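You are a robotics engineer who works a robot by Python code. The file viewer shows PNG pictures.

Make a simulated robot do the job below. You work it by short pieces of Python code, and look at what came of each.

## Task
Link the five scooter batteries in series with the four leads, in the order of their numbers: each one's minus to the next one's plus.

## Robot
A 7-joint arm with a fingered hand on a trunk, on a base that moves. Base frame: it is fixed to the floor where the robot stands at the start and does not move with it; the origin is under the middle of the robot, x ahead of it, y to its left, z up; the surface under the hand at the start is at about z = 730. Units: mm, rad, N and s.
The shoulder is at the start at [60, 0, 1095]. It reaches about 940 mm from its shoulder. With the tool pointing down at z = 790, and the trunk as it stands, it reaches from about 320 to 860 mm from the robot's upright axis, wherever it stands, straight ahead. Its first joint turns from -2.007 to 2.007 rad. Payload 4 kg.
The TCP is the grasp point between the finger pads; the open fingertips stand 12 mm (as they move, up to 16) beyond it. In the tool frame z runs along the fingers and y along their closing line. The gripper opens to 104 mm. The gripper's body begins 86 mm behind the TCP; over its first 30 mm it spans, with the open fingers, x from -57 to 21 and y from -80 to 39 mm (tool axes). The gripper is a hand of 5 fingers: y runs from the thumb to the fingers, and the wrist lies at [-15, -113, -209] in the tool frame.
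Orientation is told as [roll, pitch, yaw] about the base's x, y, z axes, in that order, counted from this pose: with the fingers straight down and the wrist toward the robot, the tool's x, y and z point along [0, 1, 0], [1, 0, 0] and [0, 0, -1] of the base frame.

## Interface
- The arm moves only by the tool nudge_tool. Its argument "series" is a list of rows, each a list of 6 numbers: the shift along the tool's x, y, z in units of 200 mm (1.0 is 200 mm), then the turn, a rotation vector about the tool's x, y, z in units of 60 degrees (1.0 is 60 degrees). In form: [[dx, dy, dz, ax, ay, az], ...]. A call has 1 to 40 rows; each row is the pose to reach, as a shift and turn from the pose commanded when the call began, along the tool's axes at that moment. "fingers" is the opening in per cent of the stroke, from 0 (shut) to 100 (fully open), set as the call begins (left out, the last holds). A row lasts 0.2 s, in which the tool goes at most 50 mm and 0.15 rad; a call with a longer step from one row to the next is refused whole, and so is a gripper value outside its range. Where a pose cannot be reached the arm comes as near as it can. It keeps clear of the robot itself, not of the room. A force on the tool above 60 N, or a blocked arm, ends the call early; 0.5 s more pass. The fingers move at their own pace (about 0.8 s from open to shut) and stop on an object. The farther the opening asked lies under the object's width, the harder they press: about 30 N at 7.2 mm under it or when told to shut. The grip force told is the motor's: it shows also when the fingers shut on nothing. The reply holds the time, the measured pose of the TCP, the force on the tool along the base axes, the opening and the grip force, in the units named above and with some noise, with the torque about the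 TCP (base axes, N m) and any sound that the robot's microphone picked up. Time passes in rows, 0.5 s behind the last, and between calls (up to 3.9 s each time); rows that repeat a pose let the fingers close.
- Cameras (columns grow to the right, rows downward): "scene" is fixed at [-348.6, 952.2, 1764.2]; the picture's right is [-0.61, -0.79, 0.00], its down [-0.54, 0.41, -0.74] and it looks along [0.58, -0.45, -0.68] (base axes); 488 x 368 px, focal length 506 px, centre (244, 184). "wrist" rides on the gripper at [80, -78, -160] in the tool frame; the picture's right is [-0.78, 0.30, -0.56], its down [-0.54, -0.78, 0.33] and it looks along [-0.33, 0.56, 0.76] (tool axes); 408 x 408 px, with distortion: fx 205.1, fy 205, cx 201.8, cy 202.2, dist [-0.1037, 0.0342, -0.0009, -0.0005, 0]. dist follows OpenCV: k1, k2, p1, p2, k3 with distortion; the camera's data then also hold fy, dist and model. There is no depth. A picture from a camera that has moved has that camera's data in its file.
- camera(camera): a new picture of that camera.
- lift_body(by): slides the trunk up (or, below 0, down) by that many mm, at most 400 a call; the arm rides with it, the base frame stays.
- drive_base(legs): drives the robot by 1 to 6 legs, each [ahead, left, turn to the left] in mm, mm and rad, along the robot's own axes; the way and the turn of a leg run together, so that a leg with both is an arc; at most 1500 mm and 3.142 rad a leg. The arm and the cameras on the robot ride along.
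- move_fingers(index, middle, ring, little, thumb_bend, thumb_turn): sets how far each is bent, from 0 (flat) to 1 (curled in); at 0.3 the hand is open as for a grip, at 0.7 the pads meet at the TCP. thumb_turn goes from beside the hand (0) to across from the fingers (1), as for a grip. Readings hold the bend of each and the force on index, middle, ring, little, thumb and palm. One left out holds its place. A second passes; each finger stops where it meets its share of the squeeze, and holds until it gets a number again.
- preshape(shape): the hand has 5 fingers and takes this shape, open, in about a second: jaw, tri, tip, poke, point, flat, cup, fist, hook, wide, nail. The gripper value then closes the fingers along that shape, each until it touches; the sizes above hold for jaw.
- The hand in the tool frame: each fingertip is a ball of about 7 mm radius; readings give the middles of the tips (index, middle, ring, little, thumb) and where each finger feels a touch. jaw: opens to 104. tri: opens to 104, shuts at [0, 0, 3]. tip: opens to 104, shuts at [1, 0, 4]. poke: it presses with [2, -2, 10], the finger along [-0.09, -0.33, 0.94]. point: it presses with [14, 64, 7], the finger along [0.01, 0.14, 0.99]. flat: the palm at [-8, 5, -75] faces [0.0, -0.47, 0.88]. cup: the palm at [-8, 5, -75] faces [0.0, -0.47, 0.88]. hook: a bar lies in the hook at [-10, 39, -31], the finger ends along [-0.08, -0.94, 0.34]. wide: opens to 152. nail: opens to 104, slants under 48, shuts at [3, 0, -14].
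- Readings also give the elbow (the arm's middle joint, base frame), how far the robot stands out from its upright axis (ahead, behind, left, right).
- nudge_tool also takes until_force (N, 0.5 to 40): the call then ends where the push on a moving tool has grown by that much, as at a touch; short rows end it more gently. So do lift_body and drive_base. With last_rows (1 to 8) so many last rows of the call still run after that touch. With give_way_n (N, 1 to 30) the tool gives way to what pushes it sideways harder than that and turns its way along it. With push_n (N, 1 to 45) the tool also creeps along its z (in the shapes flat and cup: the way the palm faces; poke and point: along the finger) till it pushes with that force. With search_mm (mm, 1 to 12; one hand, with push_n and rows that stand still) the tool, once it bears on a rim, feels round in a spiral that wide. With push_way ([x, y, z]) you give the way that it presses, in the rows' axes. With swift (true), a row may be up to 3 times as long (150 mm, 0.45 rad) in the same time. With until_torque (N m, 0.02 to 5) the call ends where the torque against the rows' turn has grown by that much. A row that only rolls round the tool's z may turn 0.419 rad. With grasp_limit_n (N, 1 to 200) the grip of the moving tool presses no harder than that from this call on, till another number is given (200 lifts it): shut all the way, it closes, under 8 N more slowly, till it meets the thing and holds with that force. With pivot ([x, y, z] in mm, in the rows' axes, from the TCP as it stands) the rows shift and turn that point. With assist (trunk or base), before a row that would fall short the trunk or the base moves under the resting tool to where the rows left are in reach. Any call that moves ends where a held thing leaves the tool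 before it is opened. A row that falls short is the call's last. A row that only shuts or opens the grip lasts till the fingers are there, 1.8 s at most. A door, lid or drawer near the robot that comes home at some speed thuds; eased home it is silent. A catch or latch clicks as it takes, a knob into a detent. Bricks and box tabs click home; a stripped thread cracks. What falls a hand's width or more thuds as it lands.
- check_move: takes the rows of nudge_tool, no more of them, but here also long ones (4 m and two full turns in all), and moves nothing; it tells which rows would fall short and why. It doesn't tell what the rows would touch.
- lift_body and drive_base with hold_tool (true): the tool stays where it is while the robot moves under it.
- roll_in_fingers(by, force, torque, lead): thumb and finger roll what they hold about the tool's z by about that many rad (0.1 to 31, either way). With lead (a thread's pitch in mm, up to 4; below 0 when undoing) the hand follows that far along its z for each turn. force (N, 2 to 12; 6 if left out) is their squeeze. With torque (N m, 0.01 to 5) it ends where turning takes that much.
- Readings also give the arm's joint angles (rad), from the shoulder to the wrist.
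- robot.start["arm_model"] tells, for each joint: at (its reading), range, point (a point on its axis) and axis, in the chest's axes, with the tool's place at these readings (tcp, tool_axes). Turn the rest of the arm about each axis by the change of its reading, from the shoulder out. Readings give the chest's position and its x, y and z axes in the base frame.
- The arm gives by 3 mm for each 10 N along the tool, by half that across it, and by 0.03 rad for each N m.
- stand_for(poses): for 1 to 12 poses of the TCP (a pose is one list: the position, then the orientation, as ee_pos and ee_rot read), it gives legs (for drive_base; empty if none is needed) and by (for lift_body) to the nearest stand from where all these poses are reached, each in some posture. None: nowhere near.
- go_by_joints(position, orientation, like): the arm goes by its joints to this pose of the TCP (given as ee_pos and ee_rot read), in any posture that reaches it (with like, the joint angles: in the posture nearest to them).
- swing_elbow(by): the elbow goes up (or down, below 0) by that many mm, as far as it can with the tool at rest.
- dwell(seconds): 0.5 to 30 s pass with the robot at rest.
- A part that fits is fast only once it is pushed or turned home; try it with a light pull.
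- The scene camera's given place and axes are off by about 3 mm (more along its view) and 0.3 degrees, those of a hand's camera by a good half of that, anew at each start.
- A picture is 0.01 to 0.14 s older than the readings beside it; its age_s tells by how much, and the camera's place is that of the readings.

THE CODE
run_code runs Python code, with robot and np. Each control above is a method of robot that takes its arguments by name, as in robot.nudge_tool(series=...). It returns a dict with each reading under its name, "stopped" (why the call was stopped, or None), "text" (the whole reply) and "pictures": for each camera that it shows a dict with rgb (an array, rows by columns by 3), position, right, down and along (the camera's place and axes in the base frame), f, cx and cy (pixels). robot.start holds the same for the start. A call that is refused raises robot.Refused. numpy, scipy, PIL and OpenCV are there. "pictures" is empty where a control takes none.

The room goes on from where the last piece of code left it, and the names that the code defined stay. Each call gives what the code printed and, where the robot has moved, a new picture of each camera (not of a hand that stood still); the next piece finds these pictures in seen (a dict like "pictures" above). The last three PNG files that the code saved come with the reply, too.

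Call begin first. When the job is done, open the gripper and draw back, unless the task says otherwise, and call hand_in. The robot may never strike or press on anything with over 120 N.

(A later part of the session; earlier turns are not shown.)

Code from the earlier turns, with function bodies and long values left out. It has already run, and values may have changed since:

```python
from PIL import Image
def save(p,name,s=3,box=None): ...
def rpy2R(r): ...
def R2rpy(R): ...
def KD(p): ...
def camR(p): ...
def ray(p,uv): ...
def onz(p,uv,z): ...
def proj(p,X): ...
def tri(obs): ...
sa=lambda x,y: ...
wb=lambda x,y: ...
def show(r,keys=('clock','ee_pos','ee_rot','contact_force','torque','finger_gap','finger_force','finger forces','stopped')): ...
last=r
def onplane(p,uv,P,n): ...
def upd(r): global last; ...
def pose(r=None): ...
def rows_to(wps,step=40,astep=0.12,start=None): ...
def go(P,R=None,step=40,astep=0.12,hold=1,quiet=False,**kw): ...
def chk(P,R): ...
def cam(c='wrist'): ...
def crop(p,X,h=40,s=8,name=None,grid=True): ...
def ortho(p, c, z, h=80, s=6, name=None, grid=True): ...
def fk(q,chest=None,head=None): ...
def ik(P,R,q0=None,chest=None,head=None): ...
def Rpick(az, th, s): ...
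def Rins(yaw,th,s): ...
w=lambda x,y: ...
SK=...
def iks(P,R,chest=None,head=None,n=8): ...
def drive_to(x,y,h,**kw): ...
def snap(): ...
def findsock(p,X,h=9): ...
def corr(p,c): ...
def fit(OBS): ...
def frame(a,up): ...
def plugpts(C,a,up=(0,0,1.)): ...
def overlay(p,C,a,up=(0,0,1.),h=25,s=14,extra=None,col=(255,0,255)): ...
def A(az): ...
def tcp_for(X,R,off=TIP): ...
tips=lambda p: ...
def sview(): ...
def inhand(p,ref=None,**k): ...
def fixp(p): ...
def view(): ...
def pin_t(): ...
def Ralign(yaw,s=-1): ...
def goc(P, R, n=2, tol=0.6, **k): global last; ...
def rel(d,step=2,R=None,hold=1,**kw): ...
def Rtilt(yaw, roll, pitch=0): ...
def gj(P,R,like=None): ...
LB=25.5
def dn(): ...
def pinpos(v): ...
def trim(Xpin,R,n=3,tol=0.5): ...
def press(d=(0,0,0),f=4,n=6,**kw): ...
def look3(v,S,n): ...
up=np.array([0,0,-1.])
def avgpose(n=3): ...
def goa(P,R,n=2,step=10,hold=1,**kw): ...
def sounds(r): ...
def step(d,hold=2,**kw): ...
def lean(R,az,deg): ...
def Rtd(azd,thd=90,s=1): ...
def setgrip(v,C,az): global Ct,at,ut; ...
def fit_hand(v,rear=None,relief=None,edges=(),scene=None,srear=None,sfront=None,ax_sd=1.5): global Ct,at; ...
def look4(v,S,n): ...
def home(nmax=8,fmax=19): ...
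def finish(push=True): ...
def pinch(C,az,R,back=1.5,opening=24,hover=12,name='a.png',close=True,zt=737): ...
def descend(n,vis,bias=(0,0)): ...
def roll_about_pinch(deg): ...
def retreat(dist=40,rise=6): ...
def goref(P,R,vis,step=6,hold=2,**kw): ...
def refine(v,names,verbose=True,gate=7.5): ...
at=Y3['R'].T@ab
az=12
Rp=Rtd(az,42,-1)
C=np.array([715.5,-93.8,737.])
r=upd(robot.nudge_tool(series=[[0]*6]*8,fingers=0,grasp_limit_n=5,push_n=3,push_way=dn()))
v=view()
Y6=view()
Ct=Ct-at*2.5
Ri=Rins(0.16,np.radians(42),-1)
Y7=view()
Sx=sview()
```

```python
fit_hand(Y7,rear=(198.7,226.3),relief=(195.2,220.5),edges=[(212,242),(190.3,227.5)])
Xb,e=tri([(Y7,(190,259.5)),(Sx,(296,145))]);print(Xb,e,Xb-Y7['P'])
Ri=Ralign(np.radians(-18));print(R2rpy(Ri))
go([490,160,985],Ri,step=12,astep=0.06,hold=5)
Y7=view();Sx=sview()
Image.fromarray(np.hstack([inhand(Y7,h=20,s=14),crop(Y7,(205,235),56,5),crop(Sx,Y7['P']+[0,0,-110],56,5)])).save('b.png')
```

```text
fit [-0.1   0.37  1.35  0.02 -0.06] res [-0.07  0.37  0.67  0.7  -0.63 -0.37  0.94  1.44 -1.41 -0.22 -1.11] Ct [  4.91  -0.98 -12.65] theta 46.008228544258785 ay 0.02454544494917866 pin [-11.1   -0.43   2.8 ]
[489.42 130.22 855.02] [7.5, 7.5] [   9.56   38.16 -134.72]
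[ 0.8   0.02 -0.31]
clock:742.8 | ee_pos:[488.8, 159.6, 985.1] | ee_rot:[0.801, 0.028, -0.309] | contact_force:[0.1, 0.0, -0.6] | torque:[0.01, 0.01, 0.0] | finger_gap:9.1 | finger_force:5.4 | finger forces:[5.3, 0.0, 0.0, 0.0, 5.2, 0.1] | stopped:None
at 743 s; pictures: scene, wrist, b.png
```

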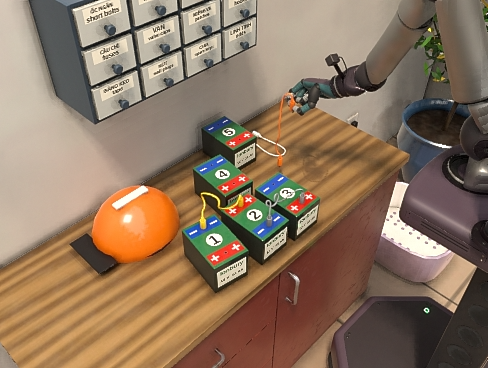

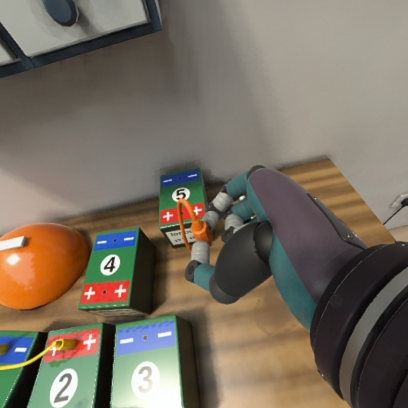

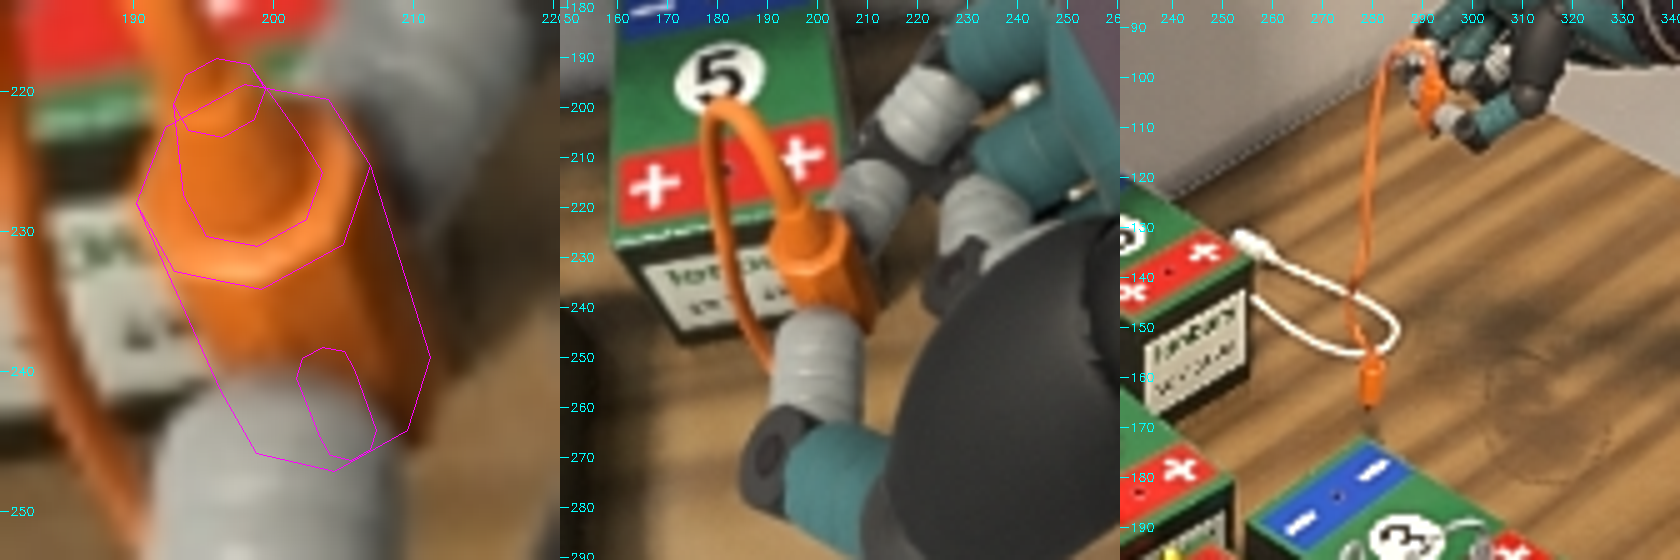

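```python
print(onz(Sx,(279.5,171),730))
ims=[]
for P in [(490,158,962),(465,145,930),(450,185,895)]:
    go(P,Ri,step=8,hold=2,quiet=True); Sx=sview(); ims.append(crop(Sx,(470,190,810),45,5))
go(SK['3-']+[10,-5,25]-Ri@pin_t(),Ri,step=8,hold=2,until_force=3)
vis=['4+','4-','5+']
goref(SK['3-']+[0,0,8]-Ri@pin_t(),Ri,vis,step=5);print(last['joint angles'],last['elbow'])
Y7=view();Sx=sview(); ims.append(crop(Sx,(470,190,810),45,5))
Image.fromarray(np.hstack(ims)).save('b.png')
Yr=refine(Y7,vis);look4(Yr,Sx,'3-');print('need',SK['3-']-pinpos(Yr))
```

```text
[527.15 144.57 730.  ]
clock:753.6 | ee_pos:[426.6, 270.8, 861.8] | ee_rot:[0.806, 0.026, -0.309] | contact_force:[-0.1, 0.6, -0.2] | torque:[-0.01, 0.03, -0.01] | finger_gap:9.1 | finger_force:5.2 | finger forces:[5.2, 0.0, 0.1, 0.0, 5.2, 0.0] | stopped:None
refine ['4+', '4-', '5+'] [ 0.25 -1.2  -1.51] res 0.18
clock:754.9 | ee_pos:[417.9, 275.3, 845.8] | ee_rot:[0.807, 0.025, -0.311] | contact_force:[-0.2, 0.3, -0.7] | torque:[-0.01, -0.04, 0.03] | finger_gap:9.1 | finger_force:5.5 | finger forces:[5.2, 0.0, 0.0, 0.0, 5.2, 0.1] | stopped:None
[-0.66, 0.958, -0.305, 2.225, -0.021, -0.972, 1.372] [217.7, 226.0, 1322.8]
refine ['4+', '4-', '5+'] [-1.06 -0.94 -0.5 ] res 0.11
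need [-1.51  0.43 -8.12]
at 755 s; pictures: scene, wrist, b.png, a.png
```

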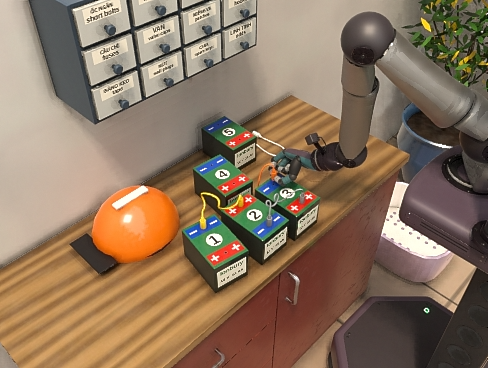

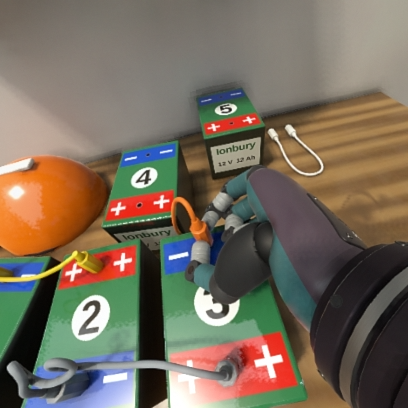

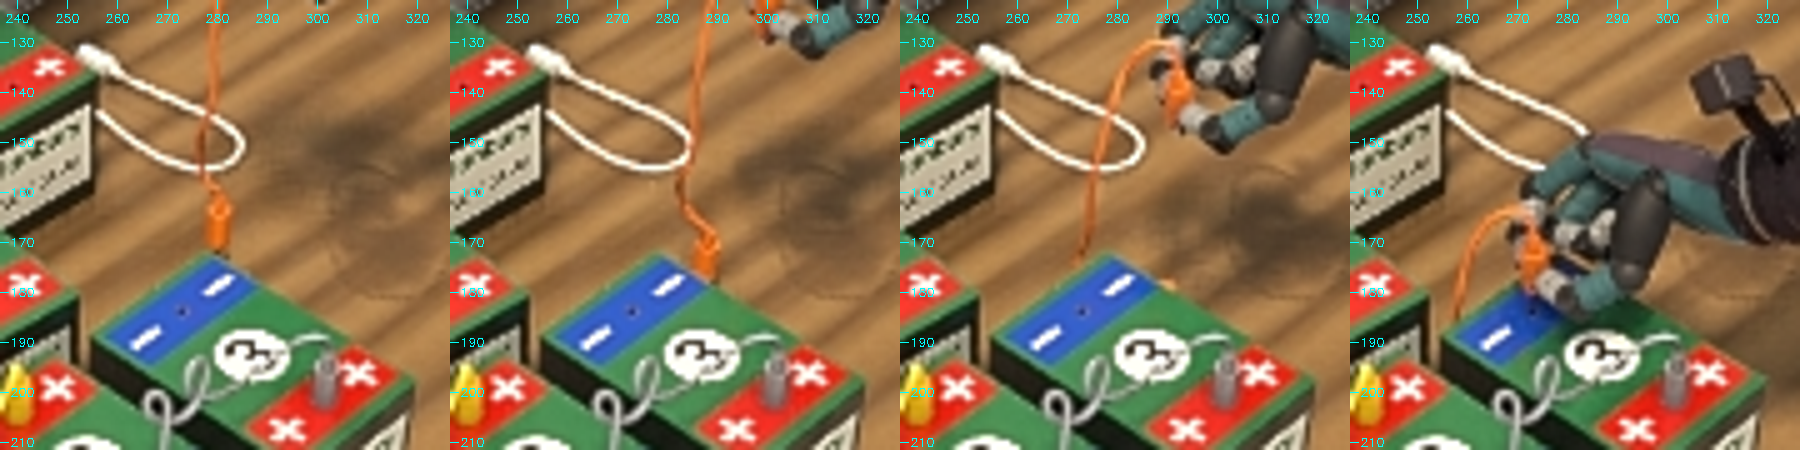

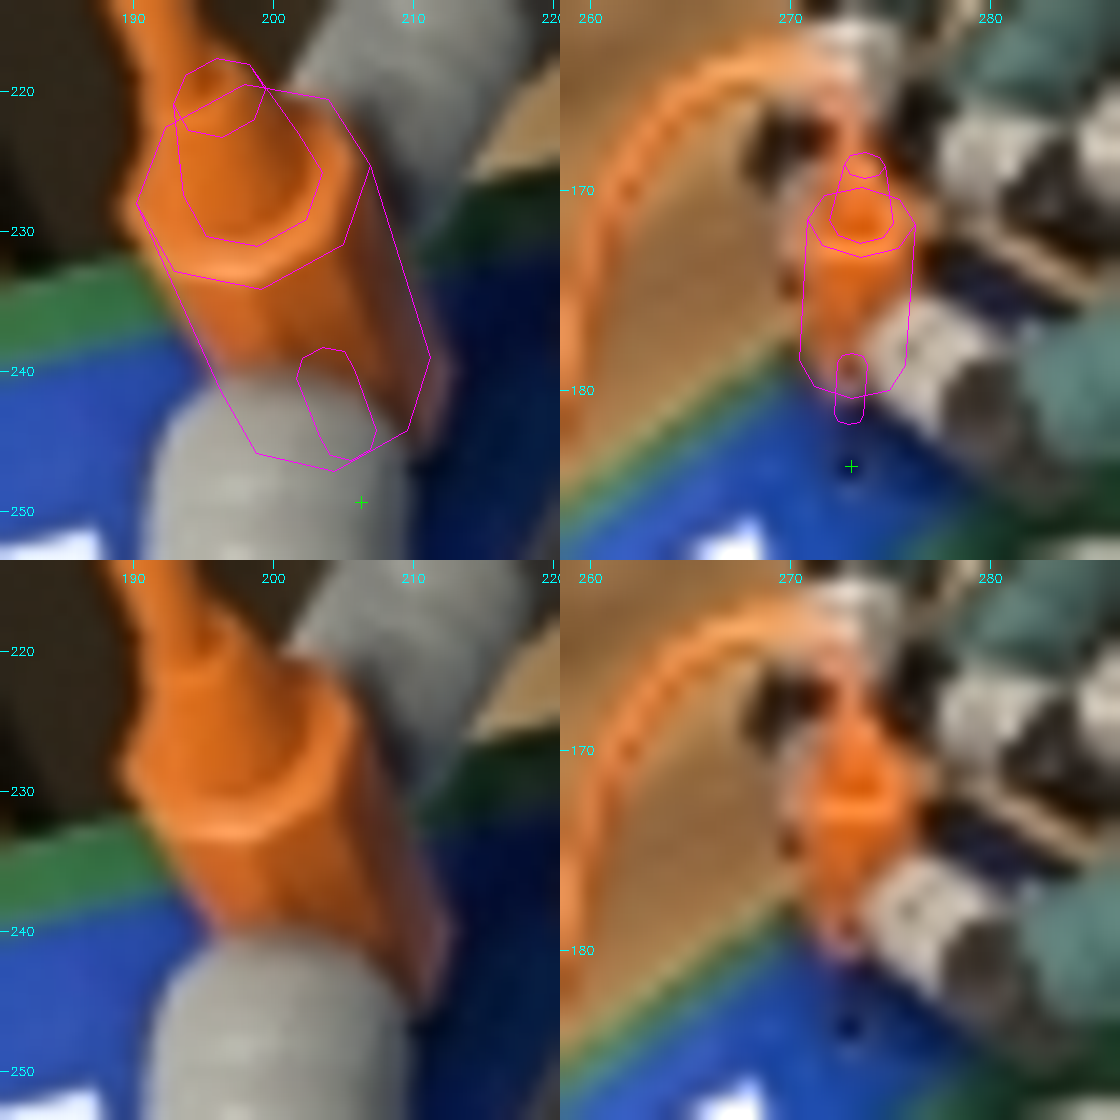

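```python
fit_hand(Yr,rear=(197.6,226.3),relief=(194.3,219.8),edges=[(212.5,240.5),(189.4,228),(195.6,239)],scene=Sx,srear=(273.3,171.5))
print(Yr['R']@at*57.3)
descend('3-',vis)
print(last['finger forces'],last['fingertips'])
```

```text
fit [-0.11  0.34  0.19  0.02 -0.04] res [-0.08  0.34  0.09  0.46 -0.43  0.41  0.08  0.36 -0.53 -0.28 -0.49 -0.66 -0.    0.2 ] Ct [  5.12  -0.64 -12.59] theta 48.49621147654343 ay 0.040510487586886926 pin [-11.53   0.26   2.14]
[  0.11  -2.46 -57.25]
refine ['4+', '4-', '5+'] [-1.06 -0.95 -0.5 ] res 0.12
need [-1.95  1.38 -8.25]
[415.9, 275.5, 840.6] [-0.13, 0.07, -0.12] 5.3 9.1 [] None
refine ['4+', '4-', '5+'] [-0.28 -0.12 -0.31] res 0.14
need [ 0.63  0.59 -3.35]
[415.5, 276.4, 839.7] [-0.32, -0.17, -0.12] 5.1 9.1 [] None
refine ['4+', '4-', '5+'] [-0.84 -1.24 -1.32] res 0.09
need [ 1.29 -0.2  -3.65]
[416.4, 276.8, 839.6] [-0.13, -0.17, 0.12] 5.4 9.1 [] None
clock:759.8 | ee_pos:[416.1, 276.1, 836.0] | ee_rot:[0.805, 0.024, -0.309] | contact_force:[-0.1, 0.2, 0.4] | torque:[0.02, -0.01, 0.0] | finger_gap:9.2 | finger_force:5.1 | finger forces:[5.3, 0.0, 0.0, 0.1, 5.0, 0.1] | stopped:stopped in row 8: the force on the tool changed by as much as was asked; the commanded pose now lies on the row's line, as far along as the tool got
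refine ['4+', '4-', '5+'] [-1.29 -0.44 -1.22] res 0.1
pin at touch [ 0.51  0.58 -0.91]
clock:761.6 | ee_pos:[418.4, 275.9, 834.5] | ee_rot:[0.807, 0.022, -0.309] | contact_force:[3.4, -0.1, 2.7] | torque:[-0.01, -0.02, 0.02] | finger_gap:9.1 | finger_force:12.5 | finger forces:[13.3, 0.0, 0.0, 0.1, 9.7, 0.0] | stopped:None
mean [2.39, 0.06, 2.4] []
refine ['4+', '4-', '5+'] [ 0.09 -1.83 -1.2 ] res 0.1
pin [ 1.74  0.23 -3.62]
[13.3, 0.0, 0.0, 0.1, 9.7, 0.0] [[3.3, 11.3, -13.7], [-8.5, -2.5, -59.0], [-24.8, -3.7, -65.1], [-37.3, -5.3, -71.2], [3.5, -13.4, -14.6]]
at 762 s; pictures: scene, wrist, a.png
```

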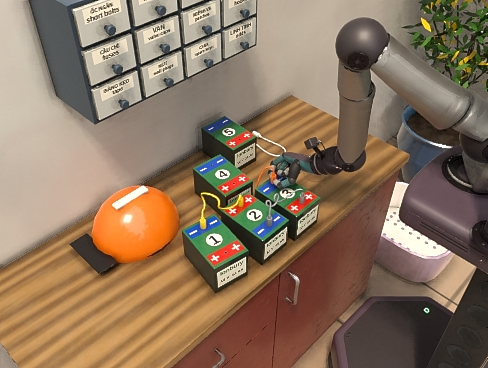

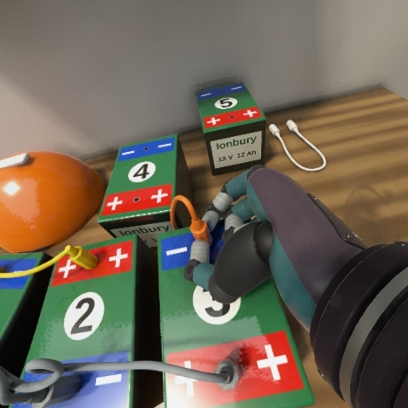

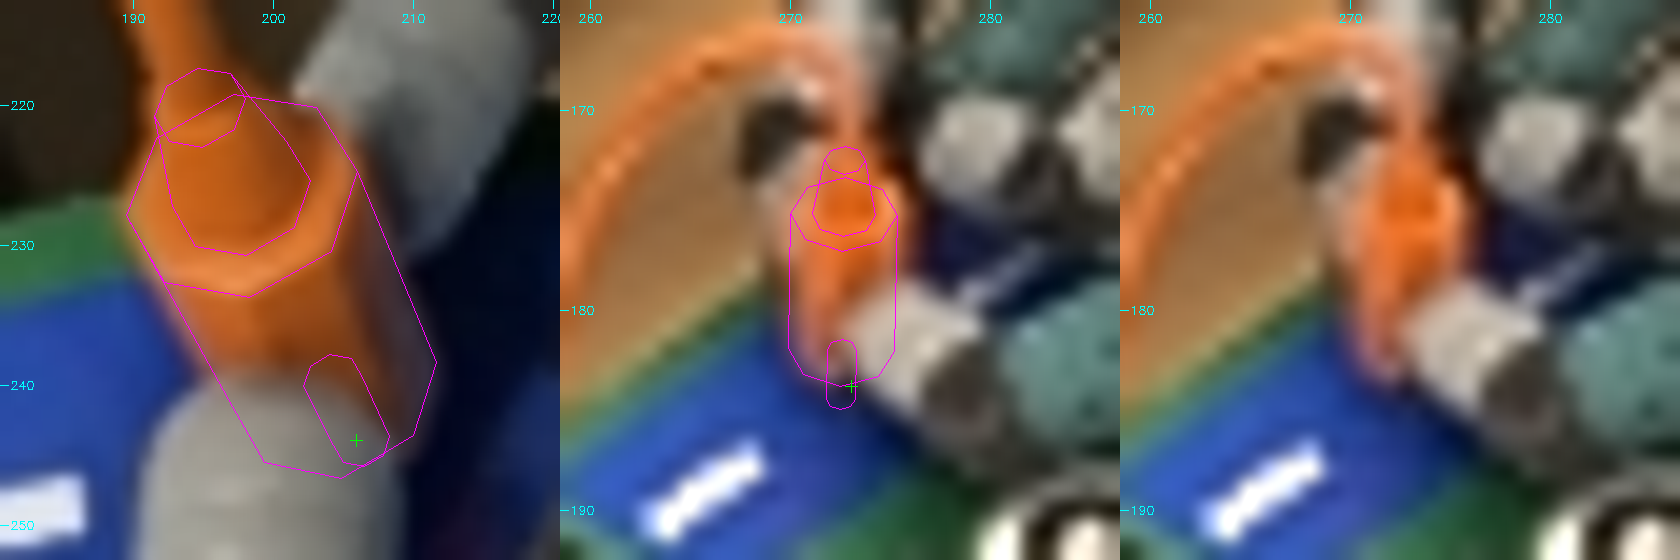

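```python
r=press((0.9,-0.5,0),5,6,grasp_limit_n=16)
r=roll_about_pinch(-11);print(r['finger forces'],r['mean force'])
Yr=refine(view(),vis);a=overlay(Yr,SK['3-']+[0,0,LB/2+6],up,(1,0,0),h=20,s=14,extra=tips(Yr))
r=home(nmax=12,fmax=17)
Yr=refine(view(),vis);Sx=sview()
Image.fromarray(np.hstack([a,overlay(Yr,SK['3-']+[0,0,LB/2],up,(1,0,0),h=20,s=14),overlay(Sx,SK['3-']+[0,0,LB/2],up,(1,0,0),h=14,s=20)])).save('a.png')
```

```text
clock:763.2 | ee_pos:[418.0, 274.8, 831.8] | ee_rot:[0.804, 0.023, -0.308] | contact_force:[-0.3, 0.7, 6.4] | torque:[-0.16, 0.03, 0.01] | finger_gap:8.2 | finger_force:16.1 | finger forces:[13.5, 0.0, 3.5, 0.2, 14.7, 0.1] | stopped:None
mean [0.97, 0.13, 3.68] []
clock:764.7 | ee_pos:[417.4, 273.3, 831.8] | ee_rot:[0.613, 0.028, -0.317] | contact_force:[-0.5, 3.1, 0.9] | torque:[0.03, -0.02, -0.03] | finger_gap:8.0 | finger_force:16.3 | finger forces:[13.9, 0.1, 0.0, 0.1, 14.7, 0.1] | stopped:None
[13.9, 0.1, 0.0, 0.1, 14.7, 0.1] [0.66, 3.33, 1.69]
refine ['4+', '4-', '5+'] [-0.62 -0.68 -0.12] res 0.1
[420.5, 272.4, 830.3] [3.13, 0.76, 3.42] 16.1 8.4 [] None
    [16.6, 0.0, 0.0, 0.0, 14.1, 0.0]
[420.4, 273.0, 829.4] [2.25, 0.16, 7.18] 16.3 8.7 [] None
    [16.8, 0.1, 0.0, 0.0, 15.5, 0.0]
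[420.3, 273.1, 829.4] [1.43, -0.22, 8.75] 16.2 8.8 [] None
    [17.0, 0.0, 0.1, 0.1, 16.4, 0.1]
[420.5, 273.3, 829.0] [0.29, -1.05, 11.38] 15.9 9.1 [] None
    [17.9, 0.0, 0.1, 0.0, 18.8, 0.1]
[420.1, 272.8, 825.7] [0.8, 0.11, 8.82] 16.1 9.4 [] None
    [17.4, 0.1, 0.1, 0.0, 17.4, 0.0]
[420.2, 272.7, 825.3] [1.52, -0.11, 11.06] 15.9 9.5 [] None
    [17.8, 0.0, 0.0, 0.1, 18.1, 0.0]
[420.2, 271.8, 826.0] [-0.1, -0.86, 13.39] 15.3 9.8 [] None
    [18.2, 0.0, 0.0, 0.0, 19.9, 0.1]
[418.0, 273.1, 822.6] [-0.33, 0.7, 13.32] 15.9 9.8 [] None
    [17.0, 0.0, 0.8, 0.0, 20.9, 0.0]
[418.0, 273.1, 822.4] [-1.38, -0.15, 16.73] 16.3 9.8 [] None
    [17.6, 0.0, 4.4, 0.0, 21.7, 0.1]
[418.0, 273.1, 822.1] [-0.99, -0.82, 19.1] 16.5 9.9 [] None
    [17.4, 0.0, 7.0, 0.1, 21.4, 0.0]
refine ['4+', '4-', '5+'] [ 0.06 -1.04  0.08] res 0.12
at 772 s; pictures: scene, wrist, a.png
```

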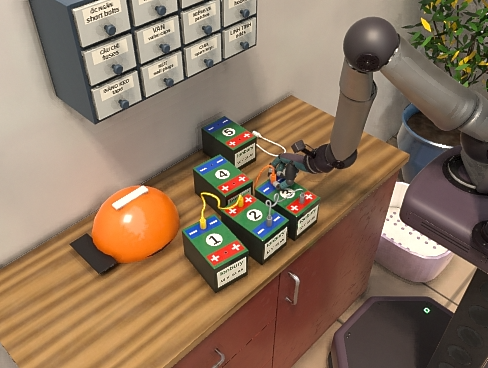

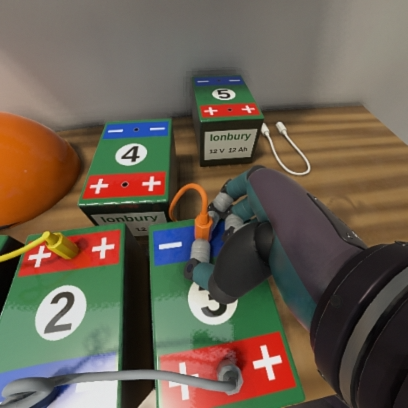

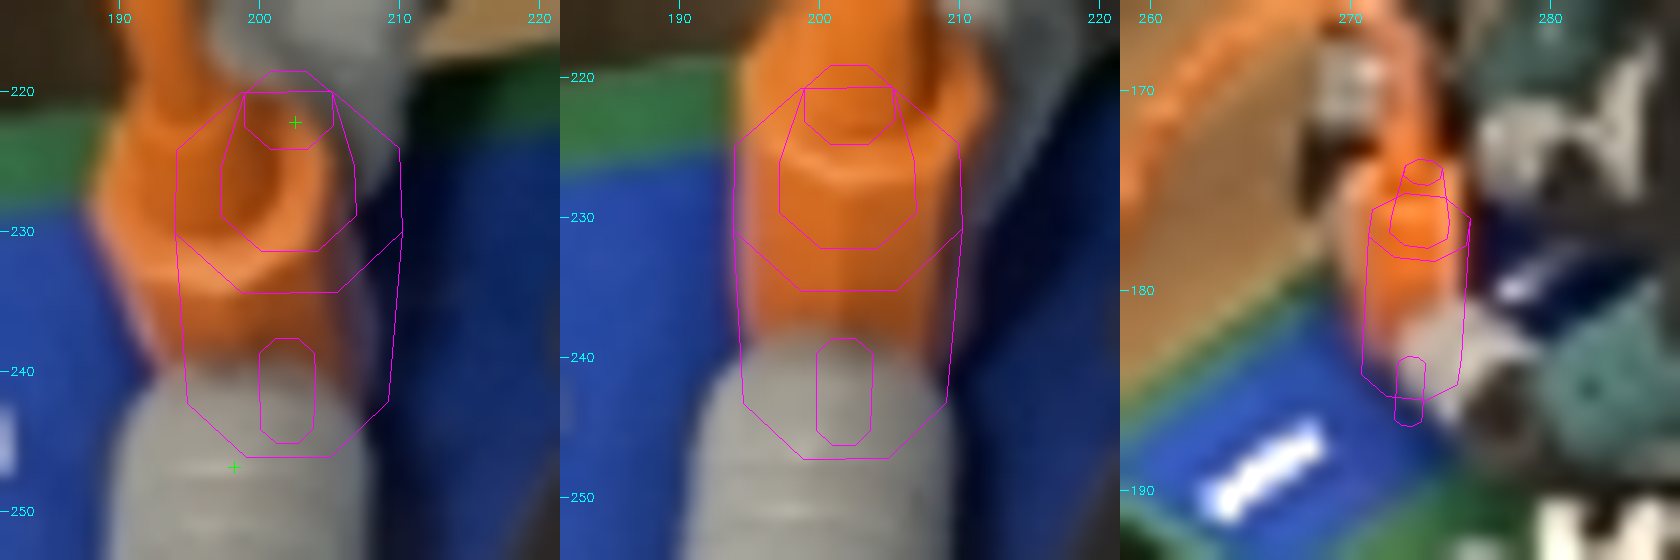

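```python
import inspect
r=step([0,0,2.5]); r=step([0,0,2.5])
v=refine(view(),vis); S=sview(); look4(v,S,'3-'); print(pinpos(v)-SK['3-'], v['R']@at)
```

```text
[417.9, 273.1, 822.2] [-0.27, -1.11, 15.36] 16.5 9.8 [] None
[417.8, 273.1, 822.6] [-0.37, -1.29, 8.59] 16.0 9.7 [] None
refine ['4+', '4-', '5+'] [-0.64 -0.19  0.14] res 0.11
[  1.6   -4.4  -12.35] [-0.06 -0.23 -0.97]
at 774 s; pictures: scene, wrist, a.png
```

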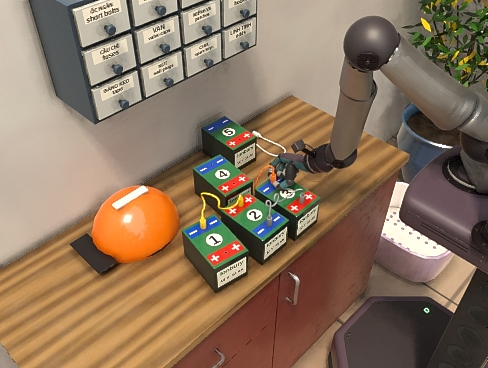

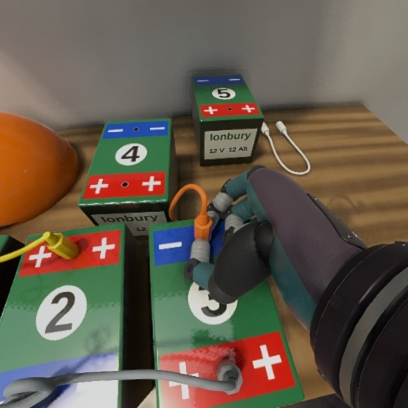

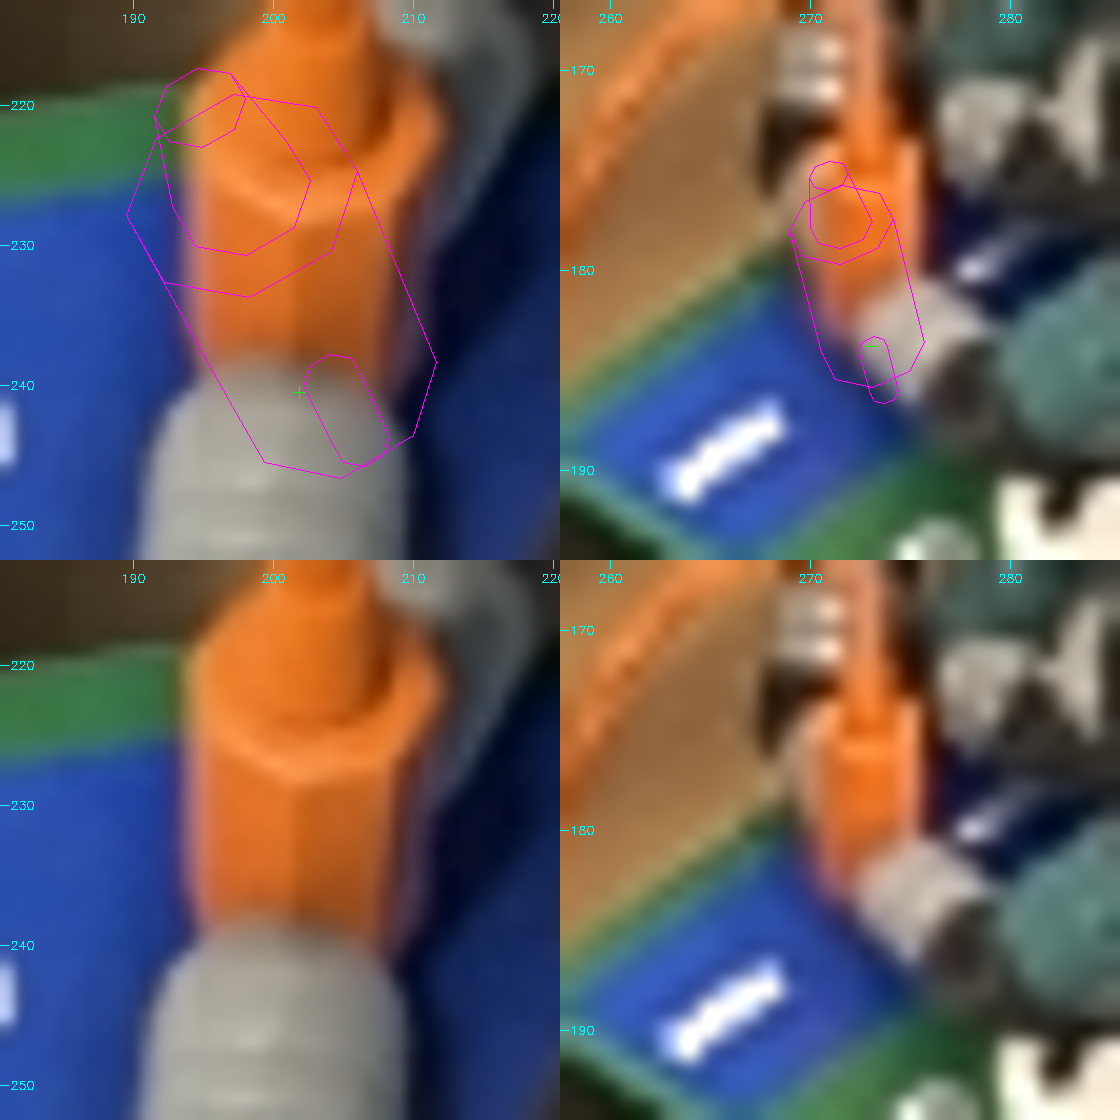

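```python
ims=[]
for h in (0,4,8):
    C=SK['3-']+[0,0,LB/2+h]
    ims.append(np.hstack([overlay(v,C,np.array([0,0,-1.]),up=(1,0,0),h=20,s=9),overlay(S,C,np.array([0,0,-1.]),up=(1,0,0),h=12,s=15)]))
Image.fromarray(np.vstack(ims)).save('a.png'); print(tips(v))
```

```text
[[426.82 264.11 836.99]
 [404.35 270.57 839.12]]
at 774 s; pictures: a.png
```

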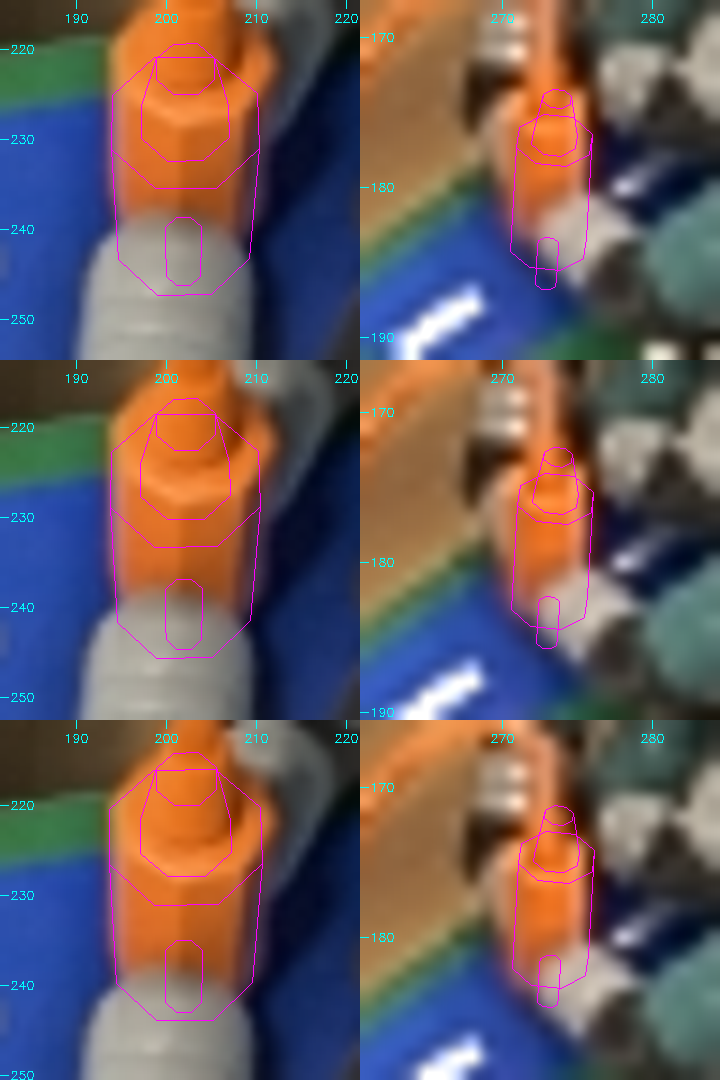

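```python
Ss=[sview() for i in range(4)]
Sm=dict(Ss[0]); Sm['rgb']=np.mean([s['rgb'] for s in Ss],0).astype('u1')
a=np.hstack([crop(v,[203,220],30,10),crop(Sm,[273,175],20,15)])
b=np.hstack([overlay(Sm,SK[n]+[0,0,LB/2],np.array([0,0,-1.]),up=(1,0,0),h=10,s=15) for n in ('1-','2+','2-','3+')])
Image.fromarray(np.vstack([a,b])).save('a.png'); print(v['position'])
```

```text
[ 337.75  270.75 1003.66]
at 774 s; pictures: a.png
```

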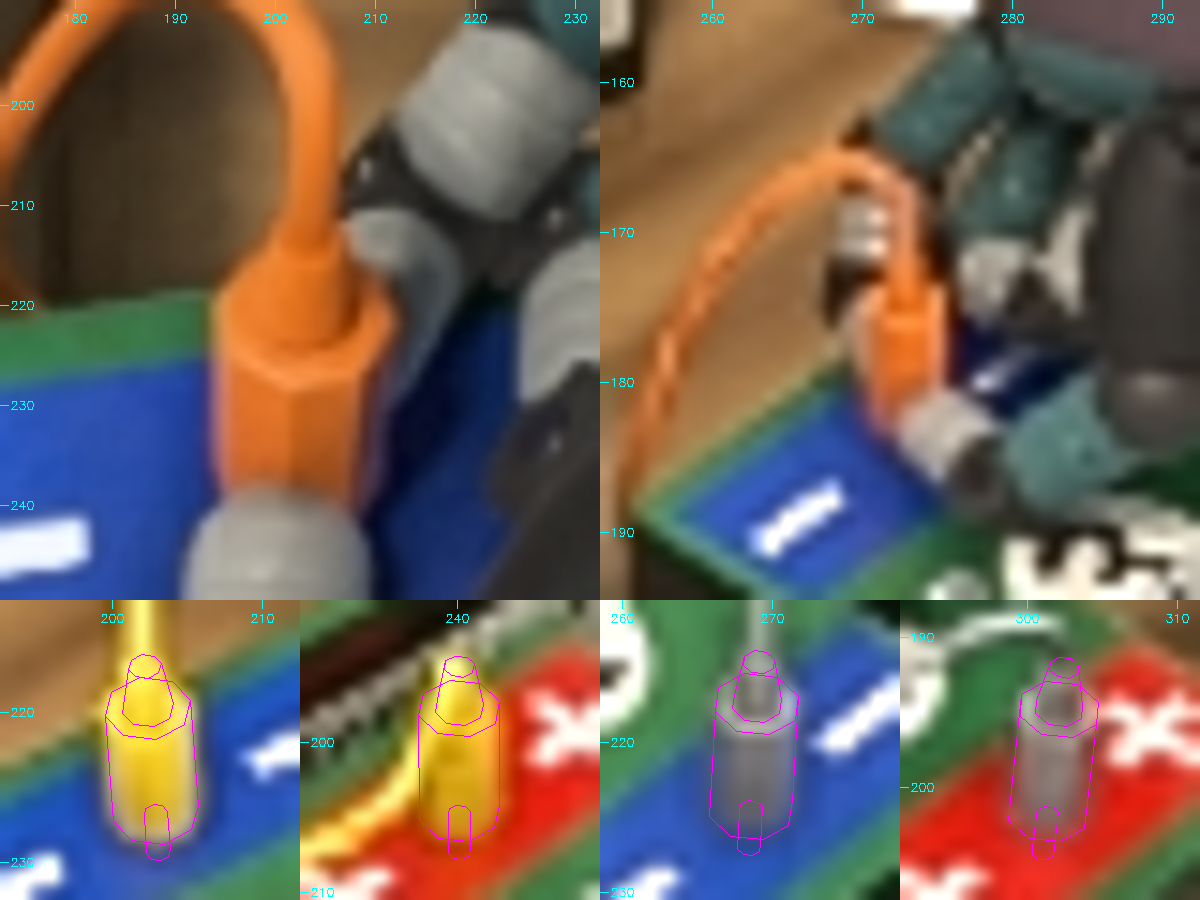

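```python
X,e=tri([(v,(202.7,220.7)),(Sm,(272.9,174.5))]); print(X-SK['3-']-[0,0,LB],e)
X2,e=tri([(v,(203.4,213.3)),(Sm,(272.9,171.7))]); print(X2-SK['3-']-[0,0,LB+10],e)
print(tips(v)-SK['3-'], last['touch'], last['finger forces'])
tt=np.array([t for t in last['touch'] if isinstance(t,list)]); print(v['P']+tt@v['R'].T-SK['3-'])
```

```text
[ 3.59 -0.54  5.79] [0.0, 0.0]
[ 5.02 -1.08  4.71] [0.2, 0.2]
[[12.66 -4.87  9.7 ]
 [-9.81  1.58 11.83]] [[4.5, 6.5, -13.2], None, [-32.8, 17.7, -30.2], None, [3.5, -8.1, -14.2]] [18.1, 0.0, 0.4, 0.0, 19.1, 0.0]
[[  9.36  -2.37   9.26]
 [  7.27 -44.11   1.55]
 [ -4.94   0.85   9.85]]
at 774 s; pictures: none, as the robot has not moved
```

```python
r=step([-1.2,0.2,-0.6]); print(r['finger forces'])
r=step([-0.8,0.2,0]); print(r['finger forces'])
v=refine(view(),vis); S=sview()
ims=[np.hstack([overlay(v,SK['3-']+[0,0,LB/2+5],np.array([0,0,-1.]),up=(1,0,0),h=20,s=12),overlay(S,SK['3-']+[0,0,LB/2+5],np.array([0,0,-1.]),up=(1,0,0),h=12,s=20)])]
Image.fromarray(np.vstack(ims)).save('a.png'); print(tips(v)-SK['3-'])
```

```text
[417.6, 273.2, 822.6] [1.59, -1.5, 8.88] 15.8 9.7 [] None
[18.1, 0.1, 0.3, 0.0, 18.5, 0.1]
[417.5, 273.2, 822.6] [2.85, -0.86, 9.5] 15.9 9.6 [] None
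[18.6, 0.1, 0.5, 0.1, 18.2, 0.0]
refine ['4+', '4-', '5+'] [-0.71 -0.19  0.16] res 0.14
[[ 12.39  -4.78   9.73]
 [-10.07   1.7   11.84]]
at 775 s; pictures: scene, wrist, a.png
```

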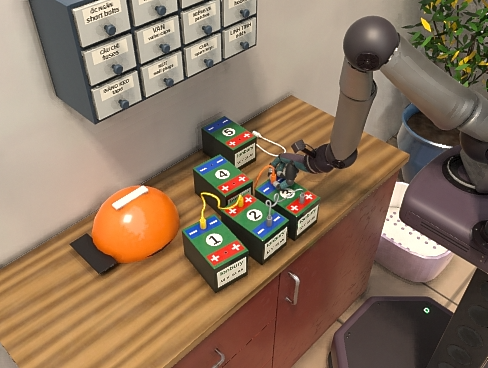

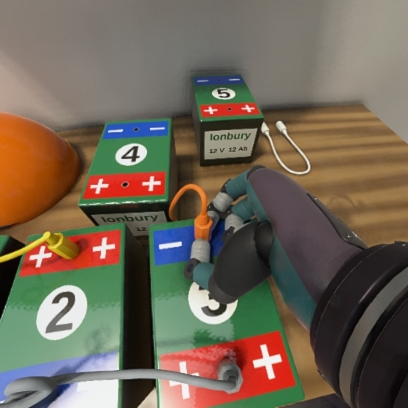

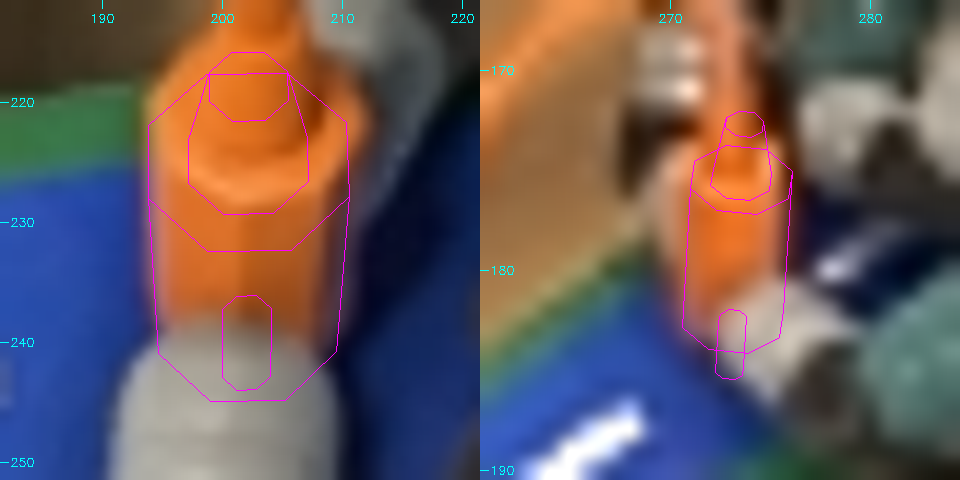

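```python
r=step([1.0,0,2.3]); print(r['finger forces'])
r=upd(robot.nudge_tool(series=[[0]*6]*4,fingers=20));show(r);print(sounds(r),r['fingertips'])
v=refine(view(),vis); S=sview()
ims=[np.hstack([overlay(v,SK['3-']+[0,0,LB/2+5],np.array([0,0,-1.]),up=(1,0,0),h=20,s=12),overlay(S,SK['3-']+[0,0,LB/2+5],np.array([0,0,-1.]),up=(1,0,0),h=12,s=20)])]
Image.fromarray(np.vstack(ims)).save('a.png'); print(tips(v)-SK['3-'])
```

```text
[418.1, 273.7, 822.7] [2.1, -1.46, 5.21] 15.5 9.0 [] None
[18.5, 0.0, 0.1, 0.0, 16.8, 0.0]
clock:777.8 | ee_pos:[418.6, 273.5, 824.9] | ee_rot:[0.61, 0.026, -0.317] | contact_force:[-0.6, 0.6, 2.8] | torque:[-0.11, -0.05, -0.09] | finger_gap:21.0 | finger_force:0.0 | finger forces:[0.1, 0.1, 2.9, 0.0, 0.0, 0.0] | stopped:None
[] [[3.4, 18.2, -13.7], [-7.8, -3.8, -46.9], [-25.5, -7.0, -51.9], [-36.4, -8.1, -61.5], [2.5, -17.7, -15.5]]
refine ['4+', '4-', '5+'] [-0.74 -1.2   0.18] res 0.13
[[ 19.52  -6.72  10.44]
 [-15.09   2.84  12.27]]
at 778 s; pictures: scene, wrist, a.png
```

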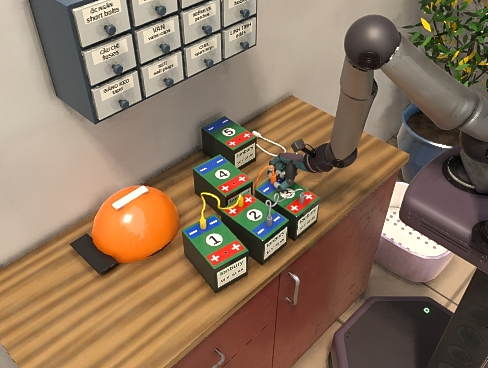

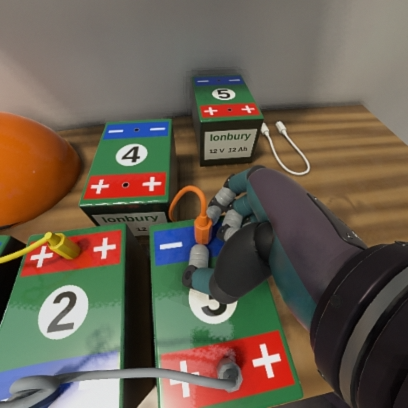

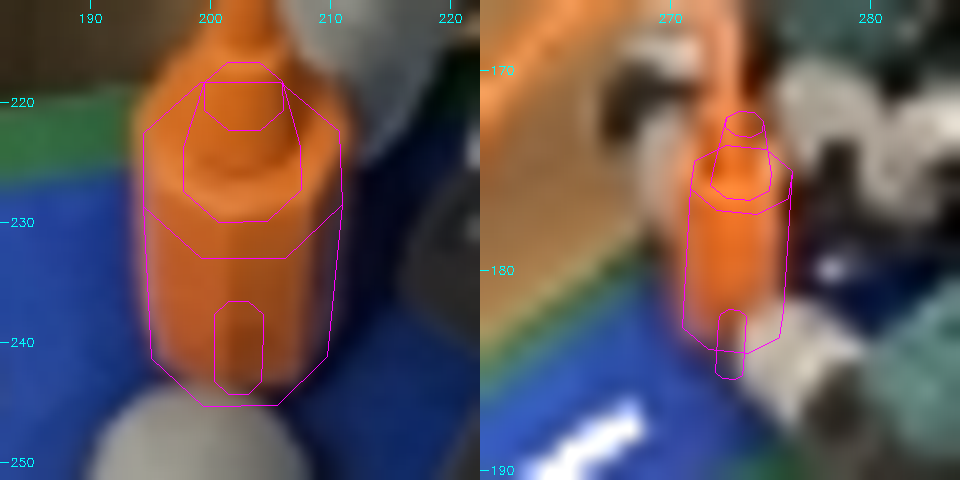

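```python
r=upd(robot.nudge_tool(series=[[0]*6]*2,fingers=26))
rel([0,0,6],3)
v=refine(view(),vis)
Gt=np.array([3.2,-0.7,-14.6])
e=SK['3-']+[1.8,-0.3,22]-(v['P']+v['R']@Gt); print(e)
step(e,hold=3)
v=refine(view(),vis); e=SK['3-']+[1.8,-0.3,22]-(v['P']+v['R']@Gt); print(e)
if np.linalg.norm(e)>1: step(e*.8,hold=3)
r=upd(robot.nudge_tool(series=[[0]*6]*6,fingers=0,grasp_limit_n=20));show(r);print(r['fingertips'],r['mean force'])
v=refine(view(),vis); S=sview()
ims=[np.hstack([overlay(v,SK['3-']+[0,0,LB/2+5],np.array([0,0,-1.]),up=(1,0,0),h=20,s=12),overlay(S,SK['3-']+[0,0,LB/2+5],np.array([0,0,-1.]),up=(1,0,0),h=12,s=20)])]
Image.fromarray(np.vstack(ims)).save('a.png'); print(tips(v)-SK['3-'])
```

```text
clock:779.9 | ee_pos:[417.6, 274.2, 827.0] | ee_rot:[0.611, 0.027, -0.317] | contact_force:[0.1, -0.3, -0.1] | torque:[-0.02, -0.02, -0.03] | finger_gap:27.0 | finger_force:0.1 | finger forces:[0.1, 0.0, 0.0, 0.1, 0.1, 0.0] | stopped:None
refine ['4+', '4-', '5+'] [-1.46  0.45 -0.76] res 0.07
[1.14 0.89 7.79]
[419.2, 275.1, 834.7] [0.17, 0.33, 0.11] 0.0 27.0 [] None
refine ['4+', '4-', '5+'] [ 0.11 -0.94  0.6 ] res 0.09
[0.28 0.07 0.52]
clock:783.3 | ee_pos:[419.2, 275.8, 835.5] | ee_rot:[0.611, 0.026, -0.316] | contact_force:[-0.5, -0.1, 1.9] | torque:[-0.03, 0.03, 0.01] | finger_gap:9.1 | finger_force:20.5 | finger forces:[18.6, 0.0, 0.1, 0.0, 18.8, 0.0] | stopped:None
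[[4.6, 10.8, -12.7], [-8.2, -2.9, -59.0], [-25.7, -6.0, -64.4], [-36.9, -5.5, -71.0], [2.5, -14.1, -15.3]] [-0.21, -0.47, 0.67]
refine ['4+', '4-', '5+'] [-1.41  0.27 -0.49] res 0.07
[[ 13.39  -2.03  21.76]
 [-11.24   2.61  23.35]]
at 783 s; pictures: scene, wrist, a.png
```

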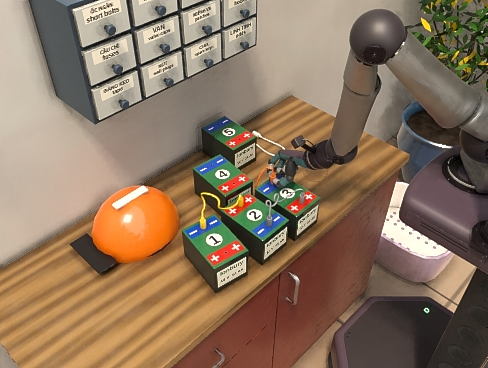

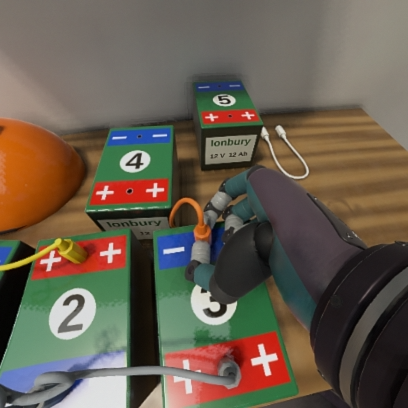

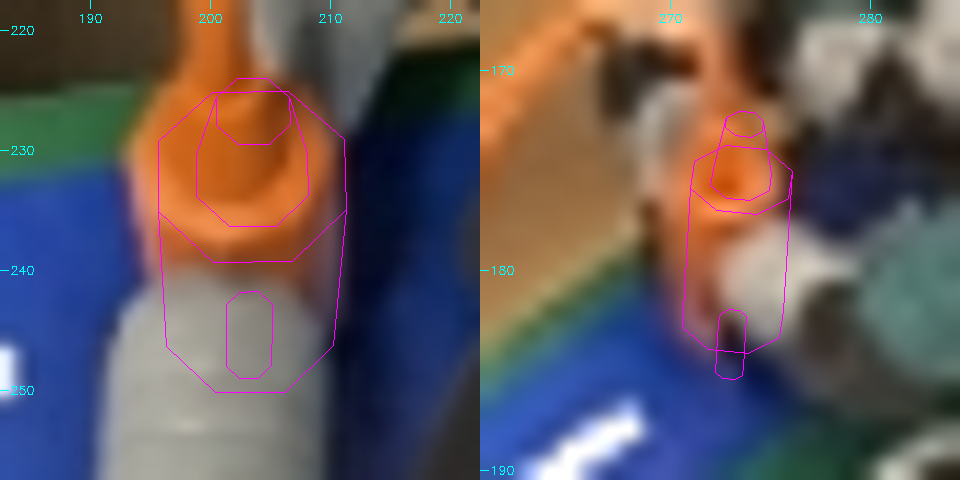

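```python
r=step([-0.3,-0.8,-1.0])
r=home(9,18)
v=refine(view(),vis); S=sview()
ims=[np.hstack([overlay(v,SK['3-']+[0,0,LB/2],np.array([0,0,-1.]),up=(1,0,0),h=20,s=12),overlay(S,SK['3-']+[0,0,LB/2],np.array([0,0,-1.]),up=(1,0,0),h=12,s=20)])]
Image.fromarray(np.vstack(ims)).save('a.png'); print(tips(v)-SK['3-'])
```

```text
[419.1, 275.3, 835.3] [0.39, 0.54, 4.47] 20.2 9.2 [] None
[419.6, 273.4, 835.0] [-0.7, 0.02, 7.25] 19.9 9.2 [] None
    [19.2, 0.0, 0.1, 0.1, 19.9, 0.0]
[419.5, 273.8, 833.9] [0.91, -1.25, 7.84] 19.8 9.2 [] None
    [20.7, 0.0, 0.0, 0.0, 19.4, 0.0]
[419.1, 274.3, 834.5] [0.78, -1.94, 8.95] 20.1 9.8 [] None
    [20.7, 0.0, 0.0, 0.0, 20.2, 0.1]
[418.4, 274.5, 833.3] [0.42, -1.06, 12.15] 20.0 10.2 [] None
    [21.2, 0.0, 0.0, 0.0, 21.0, 0.1]
[418.6, 274.7, 832.8] [0.12, -0.97, 13.9] 19.9 10.3 [] None
    [20.9, 0.0, 0.0, 0.1, 21.4, 0.1]
[419.7, 273.9, 831.0] [0.5, -0.39, 15.38] 20.3 10.3 [] None
    [21.6, 0.0, 0.0, 0.0, 22.1, 0.1]
[420.0, 273.7, 828.8] [0.47, -0.28, 11.47] 20.2 10.2 ['heard: snap'] None
    [21.5, 0.0, 0.0, 0.0, 21.9, 0.0]
refine ['4+', '4-', '5+'] [-1.   -0.96 -0.29] res 0.15
[[14.08 -4.09 15.35]
 [-8.86  3.88 16.55]]
at 789 s; pictures: scene, wrist, a.png
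```

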